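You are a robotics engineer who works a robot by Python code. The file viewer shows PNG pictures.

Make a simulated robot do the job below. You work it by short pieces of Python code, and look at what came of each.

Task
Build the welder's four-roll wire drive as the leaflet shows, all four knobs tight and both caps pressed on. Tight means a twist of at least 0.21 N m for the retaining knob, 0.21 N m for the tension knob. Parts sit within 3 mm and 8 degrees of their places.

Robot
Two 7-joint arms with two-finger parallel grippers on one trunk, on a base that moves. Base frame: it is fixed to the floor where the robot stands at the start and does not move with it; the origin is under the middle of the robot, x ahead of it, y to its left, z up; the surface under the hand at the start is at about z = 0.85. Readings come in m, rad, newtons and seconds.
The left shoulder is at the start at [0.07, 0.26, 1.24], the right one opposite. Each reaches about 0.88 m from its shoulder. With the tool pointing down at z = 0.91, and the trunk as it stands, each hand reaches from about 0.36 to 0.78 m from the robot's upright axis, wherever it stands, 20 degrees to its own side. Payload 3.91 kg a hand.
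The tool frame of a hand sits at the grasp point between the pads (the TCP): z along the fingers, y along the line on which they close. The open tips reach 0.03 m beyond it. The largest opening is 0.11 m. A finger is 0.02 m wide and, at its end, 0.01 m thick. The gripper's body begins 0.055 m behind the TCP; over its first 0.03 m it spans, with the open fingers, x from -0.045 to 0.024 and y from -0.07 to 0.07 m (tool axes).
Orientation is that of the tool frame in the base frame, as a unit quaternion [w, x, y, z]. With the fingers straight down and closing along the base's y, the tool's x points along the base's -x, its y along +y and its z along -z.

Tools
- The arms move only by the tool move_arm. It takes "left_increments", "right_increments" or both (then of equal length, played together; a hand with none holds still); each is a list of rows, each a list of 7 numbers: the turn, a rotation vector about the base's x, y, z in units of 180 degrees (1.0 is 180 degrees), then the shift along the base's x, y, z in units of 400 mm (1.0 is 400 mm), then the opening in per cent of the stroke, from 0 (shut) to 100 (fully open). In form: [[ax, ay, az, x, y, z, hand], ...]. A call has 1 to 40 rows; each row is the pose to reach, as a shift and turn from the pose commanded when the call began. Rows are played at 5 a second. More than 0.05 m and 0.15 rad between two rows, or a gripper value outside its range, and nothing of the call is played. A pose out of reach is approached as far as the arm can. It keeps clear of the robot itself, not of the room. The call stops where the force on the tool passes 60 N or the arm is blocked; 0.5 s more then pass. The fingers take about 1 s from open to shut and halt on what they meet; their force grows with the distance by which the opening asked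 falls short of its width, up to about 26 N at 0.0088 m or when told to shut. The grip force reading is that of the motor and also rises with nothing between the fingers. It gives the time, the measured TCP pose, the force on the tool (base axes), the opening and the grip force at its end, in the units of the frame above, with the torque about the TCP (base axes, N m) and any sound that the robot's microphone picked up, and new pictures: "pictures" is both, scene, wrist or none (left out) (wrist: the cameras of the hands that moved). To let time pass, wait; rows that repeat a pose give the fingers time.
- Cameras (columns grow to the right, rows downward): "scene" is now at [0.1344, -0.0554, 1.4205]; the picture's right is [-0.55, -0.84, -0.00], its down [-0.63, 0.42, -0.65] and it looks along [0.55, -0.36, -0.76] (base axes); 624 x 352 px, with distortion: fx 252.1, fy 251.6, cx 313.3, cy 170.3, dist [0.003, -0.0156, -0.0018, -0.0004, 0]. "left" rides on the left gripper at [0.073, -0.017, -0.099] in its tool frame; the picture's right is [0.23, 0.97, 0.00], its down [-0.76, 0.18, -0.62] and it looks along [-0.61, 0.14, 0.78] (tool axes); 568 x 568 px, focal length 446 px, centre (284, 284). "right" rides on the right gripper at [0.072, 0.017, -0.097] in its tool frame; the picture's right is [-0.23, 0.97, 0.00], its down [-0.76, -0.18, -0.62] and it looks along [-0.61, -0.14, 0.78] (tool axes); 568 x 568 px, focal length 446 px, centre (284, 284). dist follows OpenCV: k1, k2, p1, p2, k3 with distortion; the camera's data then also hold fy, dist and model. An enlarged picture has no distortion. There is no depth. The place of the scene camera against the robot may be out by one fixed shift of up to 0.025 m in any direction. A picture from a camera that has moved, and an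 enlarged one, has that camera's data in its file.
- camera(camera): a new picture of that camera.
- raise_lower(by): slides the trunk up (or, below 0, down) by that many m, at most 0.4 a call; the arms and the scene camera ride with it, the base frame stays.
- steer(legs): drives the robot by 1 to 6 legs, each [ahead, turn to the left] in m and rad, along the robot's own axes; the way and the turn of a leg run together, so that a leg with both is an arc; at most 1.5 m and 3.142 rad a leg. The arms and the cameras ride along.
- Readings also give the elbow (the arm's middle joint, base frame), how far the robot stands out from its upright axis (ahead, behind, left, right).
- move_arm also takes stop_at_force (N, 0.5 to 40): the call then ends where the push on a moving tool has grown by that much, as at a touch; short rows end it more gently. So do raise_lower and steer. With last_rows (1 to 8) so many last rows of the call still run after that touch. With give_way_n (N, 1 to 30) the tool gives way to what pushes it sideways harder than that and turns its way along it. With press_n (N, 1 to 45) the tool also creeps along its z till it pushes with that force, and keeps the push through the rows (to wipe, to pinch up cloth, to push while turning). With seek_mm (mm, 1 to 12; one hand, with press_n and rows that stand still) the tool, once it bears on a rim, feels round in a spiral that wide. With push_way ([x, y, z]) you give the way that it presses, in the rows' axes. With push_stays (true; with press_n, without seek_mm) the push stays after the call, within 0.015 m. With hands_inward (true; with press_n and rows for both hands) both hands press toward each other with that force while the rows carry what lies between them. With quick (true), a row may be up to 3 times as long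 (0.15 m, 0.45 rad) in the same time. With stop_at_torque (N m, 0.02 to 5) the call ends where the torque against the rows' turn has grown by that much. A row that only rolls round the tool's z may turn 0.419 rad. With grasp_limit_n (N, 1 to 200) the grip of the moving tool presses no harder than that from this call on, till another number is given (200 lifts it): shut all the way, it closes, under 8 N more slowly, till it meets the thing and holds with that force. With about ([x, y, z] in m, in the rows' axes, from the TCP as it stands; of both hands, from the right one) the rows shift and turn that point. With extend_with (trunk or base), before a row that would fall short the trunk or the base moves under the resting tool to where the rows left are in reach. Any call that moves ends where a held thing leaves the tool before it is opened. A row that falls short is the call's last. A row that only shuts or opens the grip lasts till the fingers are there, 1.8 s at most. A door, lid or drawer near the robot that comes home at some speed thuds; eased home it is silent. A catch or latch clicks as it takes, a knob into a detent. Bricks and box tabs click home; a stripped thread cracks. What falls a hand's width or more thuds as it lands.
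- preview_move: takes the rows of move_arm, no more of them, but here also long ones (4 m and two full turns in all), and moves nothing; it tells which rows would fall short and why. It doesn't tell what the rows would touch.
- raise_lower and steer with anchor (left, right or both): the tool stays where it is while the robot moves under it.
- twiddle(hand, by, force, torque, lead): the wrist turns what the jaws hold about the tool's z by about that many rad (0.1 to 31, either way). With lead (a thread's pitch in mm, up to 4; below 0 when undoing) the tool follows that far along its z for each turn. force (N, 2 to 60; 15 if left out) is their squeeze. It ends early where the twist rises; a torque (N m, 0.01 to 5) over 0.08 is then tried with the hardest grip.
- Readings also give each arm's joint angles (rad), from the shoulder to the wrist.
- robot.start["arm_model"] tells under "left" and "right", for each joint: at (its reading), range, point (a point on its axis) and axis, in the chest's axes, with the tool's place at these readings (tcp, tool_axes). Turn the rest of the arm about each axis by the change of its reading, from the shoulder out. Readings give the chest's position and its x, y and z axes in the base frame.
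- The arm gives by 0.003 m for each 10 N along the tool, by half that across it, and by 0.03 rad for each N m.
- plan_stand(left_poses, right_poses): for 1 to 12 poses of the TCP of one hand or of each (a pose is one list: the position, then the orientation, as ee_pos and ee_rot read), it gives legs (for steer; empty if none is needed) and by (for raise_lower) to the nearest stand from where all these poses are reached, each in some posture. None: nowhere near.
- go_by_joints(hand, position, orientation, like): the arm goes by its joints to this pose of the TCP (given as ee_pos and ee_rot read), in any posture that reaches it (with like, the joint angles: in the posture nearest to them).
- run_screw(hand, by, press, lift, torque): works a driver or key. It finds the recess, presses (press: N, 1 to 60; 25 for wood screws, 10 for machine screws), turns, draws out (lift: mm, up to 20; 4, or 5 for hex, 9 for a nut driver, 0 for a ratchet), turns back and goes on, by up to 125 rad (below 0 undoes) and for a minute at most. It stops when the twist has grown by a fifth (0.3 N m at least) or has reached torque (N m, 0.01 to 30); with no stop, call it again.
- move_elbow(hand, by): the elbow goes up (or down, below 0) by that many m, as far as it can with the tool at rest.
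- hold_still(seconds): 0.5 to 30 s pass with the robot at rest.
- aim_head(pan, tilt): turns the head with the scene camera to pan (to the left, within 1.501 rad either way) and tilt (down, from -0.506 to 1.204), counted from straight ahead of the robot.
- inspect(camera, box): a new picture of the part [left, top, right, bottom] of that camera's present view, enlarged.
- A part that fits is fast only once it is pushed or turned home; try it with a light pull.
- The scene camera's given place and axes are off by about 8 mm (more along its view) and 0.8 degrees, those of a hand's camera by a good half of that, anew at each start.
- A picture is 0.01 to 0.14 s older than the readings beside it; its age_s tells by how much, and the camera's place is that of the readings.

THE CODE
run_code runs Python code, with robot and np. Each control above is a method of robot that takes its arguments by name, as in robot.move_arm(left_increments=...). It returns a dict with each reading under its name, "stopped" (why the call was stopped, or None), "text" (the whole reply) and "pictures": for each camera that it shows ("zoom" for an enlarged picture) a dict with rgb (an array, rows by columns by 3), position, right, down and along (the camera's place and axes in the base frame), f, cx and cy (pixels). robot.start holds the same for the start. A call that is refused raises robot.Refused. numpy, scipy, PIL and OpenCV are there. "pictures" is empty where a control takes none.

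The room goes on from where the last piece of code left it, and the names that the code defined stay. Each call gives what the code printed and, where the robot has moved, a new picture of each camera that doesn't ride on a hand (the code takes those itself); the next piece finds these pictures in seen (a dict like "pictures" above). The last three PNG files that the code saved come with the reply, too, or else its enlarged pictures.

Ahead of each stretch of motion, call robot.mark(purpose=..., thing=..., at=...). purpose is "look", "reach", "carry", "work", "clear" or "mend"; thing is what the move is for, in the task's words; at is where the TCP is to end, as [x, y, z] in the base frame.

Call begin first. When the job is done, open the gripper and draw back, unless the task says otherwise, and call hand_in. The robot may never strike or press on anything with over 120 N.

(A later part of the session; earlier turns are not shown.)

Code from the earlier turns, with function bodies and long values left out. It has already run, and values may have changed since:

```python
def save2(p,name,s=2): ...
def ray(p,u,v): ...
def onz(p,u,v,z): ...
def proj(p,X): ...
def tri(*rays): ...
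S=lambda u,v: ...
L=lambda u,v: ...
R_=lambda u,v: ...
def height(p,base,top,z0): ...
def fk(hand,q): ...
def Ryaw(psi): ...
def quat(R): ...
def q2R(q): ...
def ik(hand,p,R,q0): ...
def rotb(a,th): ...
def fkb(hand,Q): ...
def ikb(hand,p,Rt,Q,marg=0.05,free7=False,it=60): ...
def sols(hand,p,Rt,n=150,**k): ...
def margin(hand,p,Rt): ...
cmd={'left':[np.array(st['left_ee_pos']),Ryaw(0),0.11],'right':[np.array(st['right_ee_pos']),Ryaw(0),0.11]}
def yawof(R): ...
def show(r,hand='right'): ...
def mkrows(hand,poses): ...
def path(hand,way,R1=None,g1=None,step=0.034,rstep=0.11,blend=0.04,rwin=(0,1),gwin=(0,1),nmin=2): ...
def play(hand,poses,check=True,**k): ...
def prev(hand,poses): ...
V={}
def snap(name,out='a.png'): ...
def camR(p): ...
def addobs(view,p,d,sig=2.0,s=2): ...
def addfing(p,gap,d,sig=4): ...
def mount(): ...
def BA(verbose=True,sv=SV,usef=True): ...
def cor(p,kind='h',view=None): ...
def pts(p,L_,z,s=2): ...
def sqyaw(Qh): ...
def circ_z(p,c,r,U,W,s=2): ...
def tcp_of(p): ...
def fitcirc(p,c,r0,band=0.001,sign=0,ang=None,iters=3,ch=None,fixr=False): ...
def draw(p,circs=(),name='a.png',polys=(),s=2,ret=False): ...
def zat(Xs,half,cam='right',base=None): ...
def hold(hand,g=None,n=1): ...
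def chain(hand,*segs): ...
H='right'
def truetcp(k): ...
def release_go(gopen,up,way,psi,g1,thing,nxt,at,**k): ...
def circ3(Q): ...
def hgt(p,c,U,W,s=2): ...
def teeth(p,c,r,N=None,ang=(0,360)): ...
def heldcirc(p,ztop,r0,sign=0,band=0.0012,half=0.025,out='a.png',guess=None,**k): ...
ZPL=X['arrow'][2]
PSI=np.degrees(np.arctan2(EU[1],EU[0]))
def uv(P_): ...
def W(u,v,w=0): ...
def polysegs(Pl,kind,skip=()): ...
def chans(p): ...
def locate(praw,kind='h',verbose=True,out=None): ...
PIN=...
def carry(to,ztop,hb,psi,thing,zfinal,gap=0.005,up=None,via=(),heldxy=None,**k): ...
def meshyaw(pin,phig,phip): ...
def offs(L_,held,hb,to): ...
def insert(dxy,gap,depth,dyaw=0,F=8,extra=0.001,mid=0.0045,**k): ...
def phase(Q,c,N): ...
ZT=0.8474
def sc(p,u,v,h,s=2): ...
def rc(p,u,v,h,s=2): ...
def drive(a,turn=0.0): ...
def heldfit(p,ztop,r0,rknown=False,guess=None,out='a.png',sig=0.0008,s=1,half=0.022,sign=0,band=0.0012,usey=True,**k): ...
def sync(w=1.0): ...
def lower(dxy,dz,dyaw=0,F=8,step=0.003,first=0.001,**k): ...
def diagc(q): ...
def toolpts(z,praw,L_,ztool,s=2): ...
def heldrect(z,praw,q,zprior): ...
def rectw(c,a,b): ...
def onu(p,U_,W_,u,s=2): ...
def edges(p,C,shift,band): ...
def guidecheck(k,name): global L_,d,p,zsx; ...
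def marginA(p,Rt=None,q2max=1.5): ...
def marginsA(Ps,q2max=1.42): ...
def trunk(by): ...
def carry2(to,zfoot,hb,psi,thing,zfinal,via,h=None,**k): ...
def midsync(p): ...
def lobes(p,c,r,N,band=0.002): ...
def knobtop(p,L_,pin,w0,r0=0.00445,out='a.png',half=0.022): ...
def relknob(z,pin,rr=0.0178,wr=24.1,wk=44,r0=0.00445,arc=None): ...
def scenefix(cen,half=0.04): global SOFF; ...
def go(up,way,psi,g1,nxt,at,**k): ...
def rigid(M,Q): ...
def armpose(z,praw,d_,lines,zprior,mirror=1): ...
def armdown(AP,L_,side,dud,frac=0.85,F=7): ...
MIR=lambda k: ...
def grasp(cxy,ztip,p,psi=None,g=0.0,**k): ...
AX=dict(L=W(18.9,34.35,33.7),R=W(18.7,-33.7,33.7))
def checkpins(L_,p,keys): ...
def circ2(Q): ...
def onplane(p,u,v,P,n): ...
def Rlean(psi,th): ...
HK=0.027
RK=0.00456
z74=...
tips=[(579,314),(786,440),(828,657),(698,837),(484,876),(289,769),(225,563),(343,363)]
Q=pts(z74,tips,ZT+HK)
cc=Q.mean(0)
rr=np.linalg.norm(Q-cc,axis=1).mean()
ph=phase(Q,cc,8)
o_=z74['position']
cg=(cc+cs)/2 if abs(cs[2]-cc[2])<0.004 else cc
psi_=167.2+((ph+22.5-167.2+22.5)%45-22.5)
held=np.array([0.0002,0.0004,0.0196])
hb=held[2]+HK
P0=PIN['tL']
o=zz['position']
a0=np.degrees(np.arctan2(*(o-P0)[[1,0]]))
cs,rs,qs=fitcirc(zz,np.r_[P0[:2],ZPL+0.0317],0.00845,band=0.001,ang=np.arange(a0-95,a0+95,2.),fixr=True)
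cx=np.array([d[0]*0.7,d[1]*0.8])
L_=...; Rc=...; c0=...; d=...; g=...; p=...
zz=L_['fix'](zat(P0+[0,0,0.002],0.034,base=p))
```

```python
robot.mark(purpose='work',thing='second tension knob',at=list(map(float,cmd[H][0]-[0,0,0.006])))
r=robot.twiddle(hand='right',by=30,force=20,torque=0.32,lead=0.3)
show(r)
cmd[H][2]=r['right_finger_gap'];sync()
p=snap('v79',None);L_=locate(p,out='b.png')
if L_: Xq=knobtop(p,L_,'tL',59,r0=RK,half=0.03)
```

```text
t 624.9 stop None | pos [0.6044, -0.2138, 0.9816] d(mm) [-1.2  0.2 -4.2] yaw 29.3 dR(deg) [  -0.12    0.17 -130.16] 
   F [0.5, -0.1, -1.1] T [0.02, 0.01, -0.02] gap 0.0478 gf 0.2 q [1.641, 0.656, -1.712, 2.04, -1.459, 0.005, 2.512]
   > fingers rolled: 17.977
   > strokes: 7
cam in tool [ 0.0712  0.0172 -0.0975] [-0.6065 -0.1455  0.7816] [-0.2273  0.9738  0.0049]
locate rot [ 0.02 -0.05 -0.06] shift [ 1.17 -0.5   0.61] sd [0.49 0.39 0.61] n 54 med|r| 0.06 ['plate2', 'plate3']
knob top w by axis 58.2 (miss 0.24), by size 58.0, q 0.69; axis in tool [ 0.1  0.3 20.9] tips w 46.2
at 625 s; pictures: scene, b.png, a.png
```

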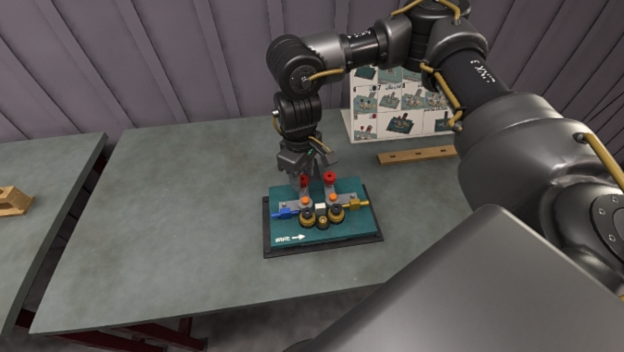

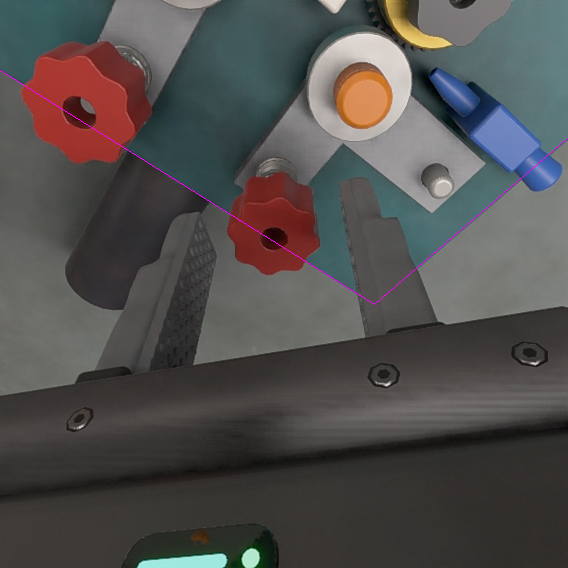

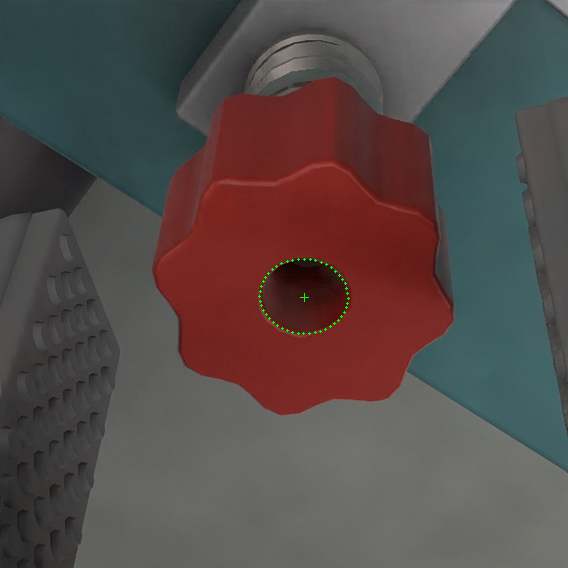

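```python
robot.mark(purpose='work',thing='second tension knob',at=list(map(float,cmd[H][0]-[0,0,0.002])))
r=robot.twiddle(hand='right',by=12,force=20,torque=0.32,lead=0.3)
show(r)
cmd[H][2]=r['right_finger_gap'];sync()
p=snap('v80',None);L_=locate(p,out='b.png')
if L_: Xq=knobtop(p,L_,'tL',58,r0=RK,half=0.03)
```

```text
t 668.1 stop the twist at the wrist rose to the torque asked for | pos [0.606, -0.2138, 0.9804] d(mm) [ 1.6  0.  -1.2] yaw 171.3 dR(deg) [  1.12   0.25 141.98] 
   F [0.3, 0.7, 0.7] T [-0.05, 0.02, -0.02] gap 0.0472 gf 0.0 q [1.62, 0.656, -1.686, 2.025, -1.48, 0.009, 0.021]
   > fingers rolled: 7.924
   > strokes: 5
   > stopped: the twist at the wrist rose to the torque asked for
cam in tool [ 0.0718  0.0158 -0.0982] [-0.6042 -0.1412  0.7843] [-0.2281  0.9736 -0.0006]
locate rot [-0.01 -0.15  0.03] shift [-1.3   0.96  0.19] sd [0.16 0.24 0.23] n 125 med|r| 0.08 ['arrow', 'plate2', 'plate3']
knob top w by axis 57.9 (miss 0.05), by size 59.0, q 0.79; axis in tool [ 0.6  0.8 19.7] tips w 44.7
at 668 s; pictures: scene, b.png, a.png
```

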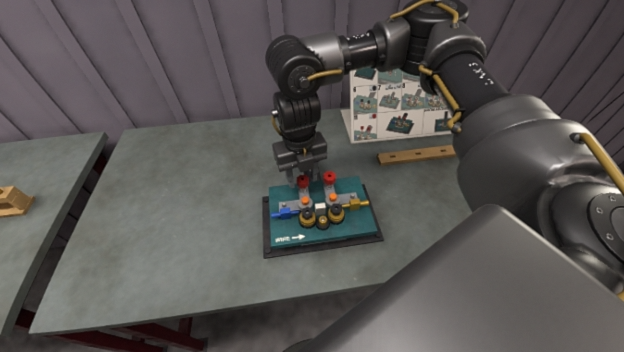

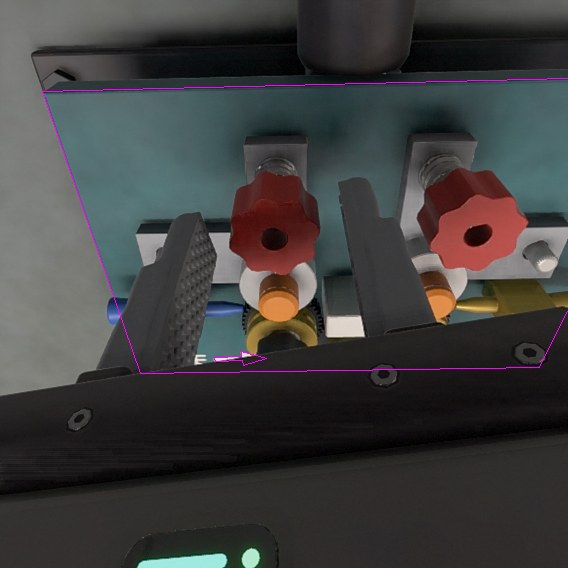

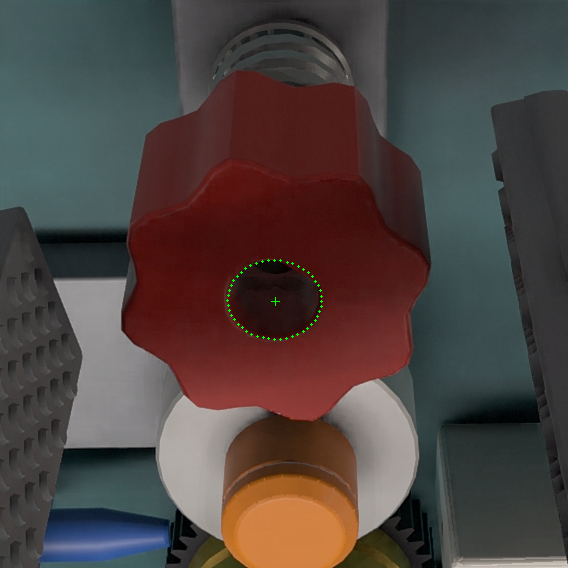

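```python
c0=cmd[H][0].copy();end=np.array([0.60,-0.12,1.10])
ps=path(H,[np.r_[c0[:2],1.06],end],R1=Ryaw(171),g1=0.11,step=0.036,blend=0.03,gwin=(0.45,1.0))
rp=prev(H,ps)
if 'every row' in rp['text']:
    robot.mark(purpose='clear',thing='second tension knob',at=list(map(float,end)))
    r=play(H,ps)
zsF=scenefix(W(15,0,25),0.135);draw(zsF,[],'a.png',s=2)
b=robot.camera(camera='scene')['pictures']['scene']
zl=robot.inspect(camera='scene',box=[345,95,475,150])['pictures']['zoom'];save2(zl,'b.png')
p=snap('v81','c.png')
```

```text
8 rows; preview: every row is in reach
t 670.2 stop None | pos [0.601, -0.1211, 1.1003] d(mm) [ 1.  -1.1  0.3] yaw 171.1 dR(deg) [ 0.09 -0.35  0.05] 
   F [-0.3, 0.5, 0.5] T [0.01, 0.0, -0.01] gap 0.1098 gf 0.1 q [2.086, 0.387, -1.923, 2.03, -1.227, 0.354, 0.278]
   > right joints allow a turn about the tool's z of: [2.618, -3.316]
scene edges 309 offset [-2.6  1.5 -2.2]
cam in tool [ 0.0713  0.0149 -0.0977] [-0.6083 -0.1402  0.7812] [-0.2256  0.9742 -0.001 ]
at 670 s; pictures: scene, a.png, b.png, c.png
```

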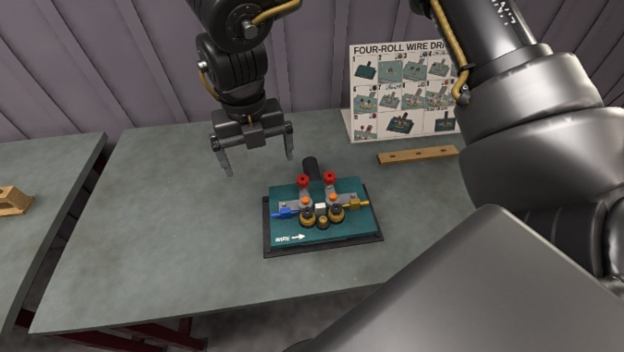

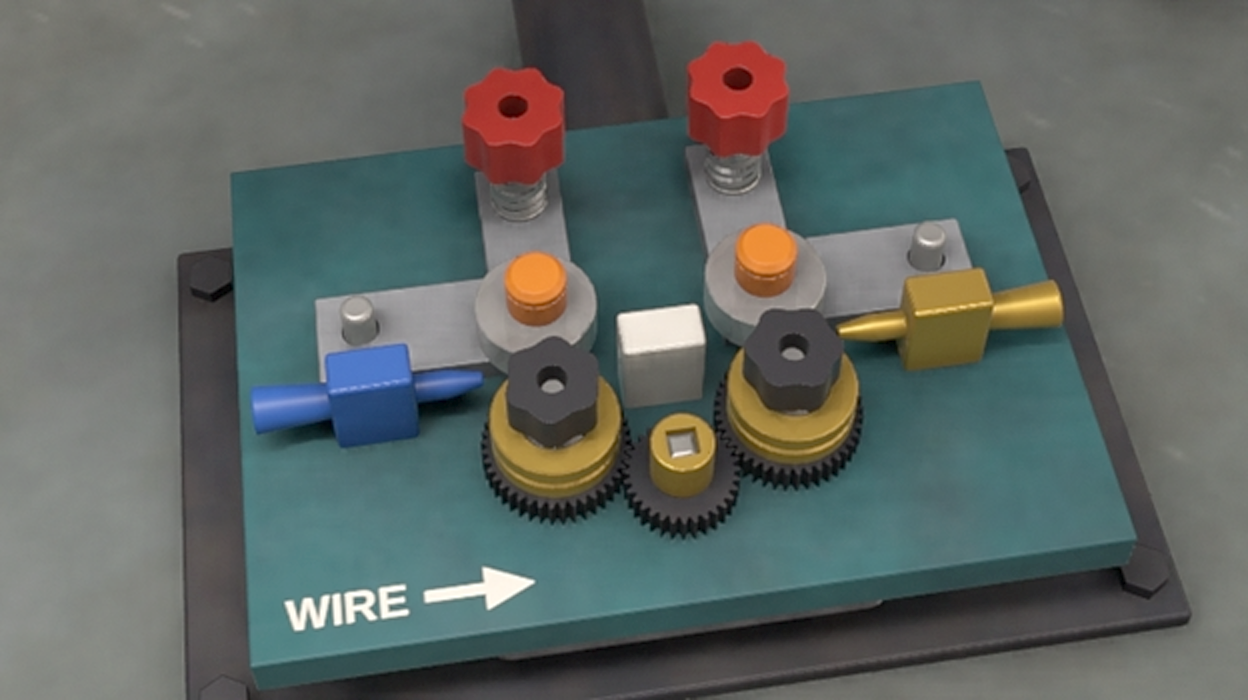

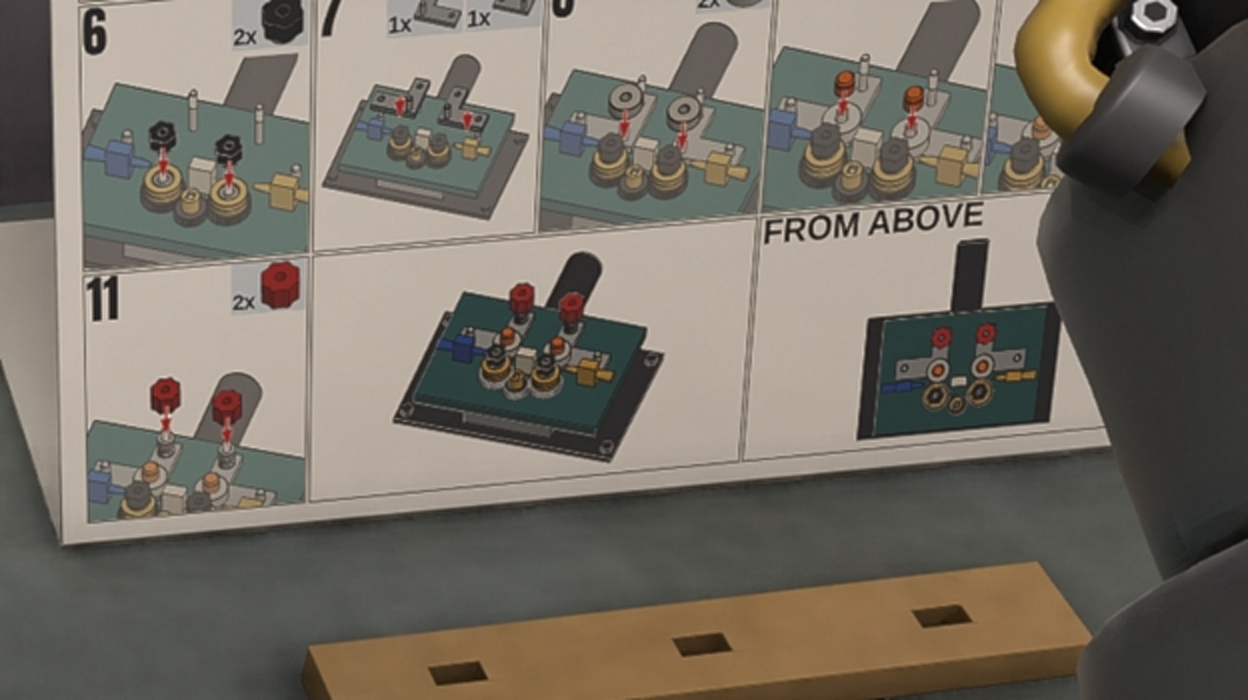

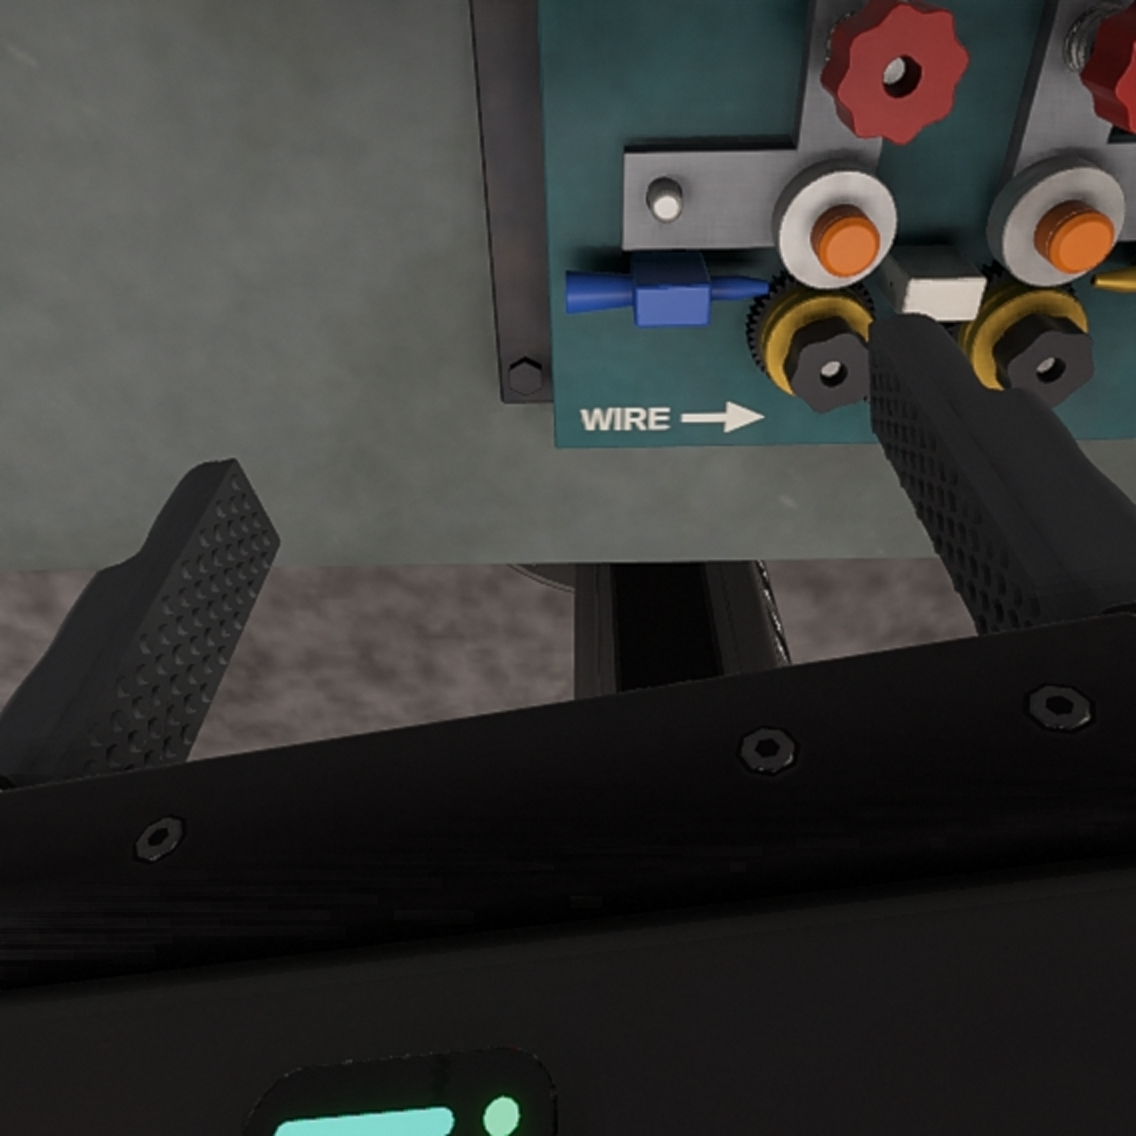

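```python
zq_=scenefix(W(20,0,35),0.07);cs_=[]
for nm,P_,w_,r_,sg,ch in [('tension L',PIN['tL'],57.7,RK,-1,(1,0,0)),('tension R',PIN['tR'],57.7,RK,-1,(1,0,0)),('cap L',AX['L'],38.4,0.0075,1,(1,0.5,-1)),('cap R',AX['R'],38.4,0.0075,1,(1,0.5,-1)),('retain L',PIN['sL'],41.3,0.00445,0,None),('retain R',PIN['sR'],41.3,0.00445,0,None)]:
    c0=np.r_[P_[:2],ZPL+w_/1000];c1,r1,q1=fitcirc(zq_,c0,r_,band=0.0012,sign=sg,ch=ch);print(nm,'off uv mm',(uv(c1)-uv(c0))[:2].round(1),round(r1*1e3,1),round(q1,2));cs_.append((c0,r_))
draw(zq_,cs_,'a.png',s=2)
```

```text
scene edges 314 offset [-3.4  1.7 -2.6]
tension L off uv mm [-1.2  0.6] 4.5 0.59
tension R off uv mm [-0.7  0.2] 3.1 0.49
cap L off uv mm [-1.5  0.1] 8.8 0.88
cap R off uv mm [0.3 0.2] 7.2 0.56
retain L off uv mm [0.5 0.3] 4.3 0.73
retain R off uv mm [0.7 0.2] 4.3 0.8
at 670 s; pictures: a.png
```

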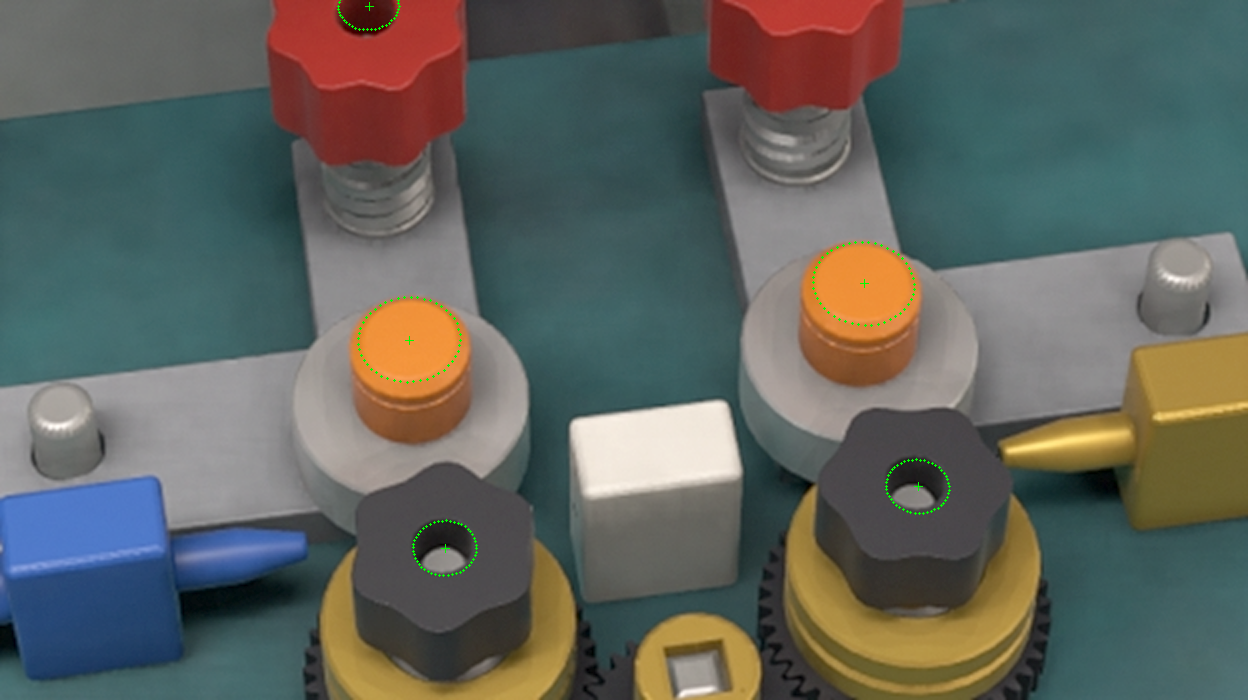

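Request:
hand_in()

```text
Handed in.
```

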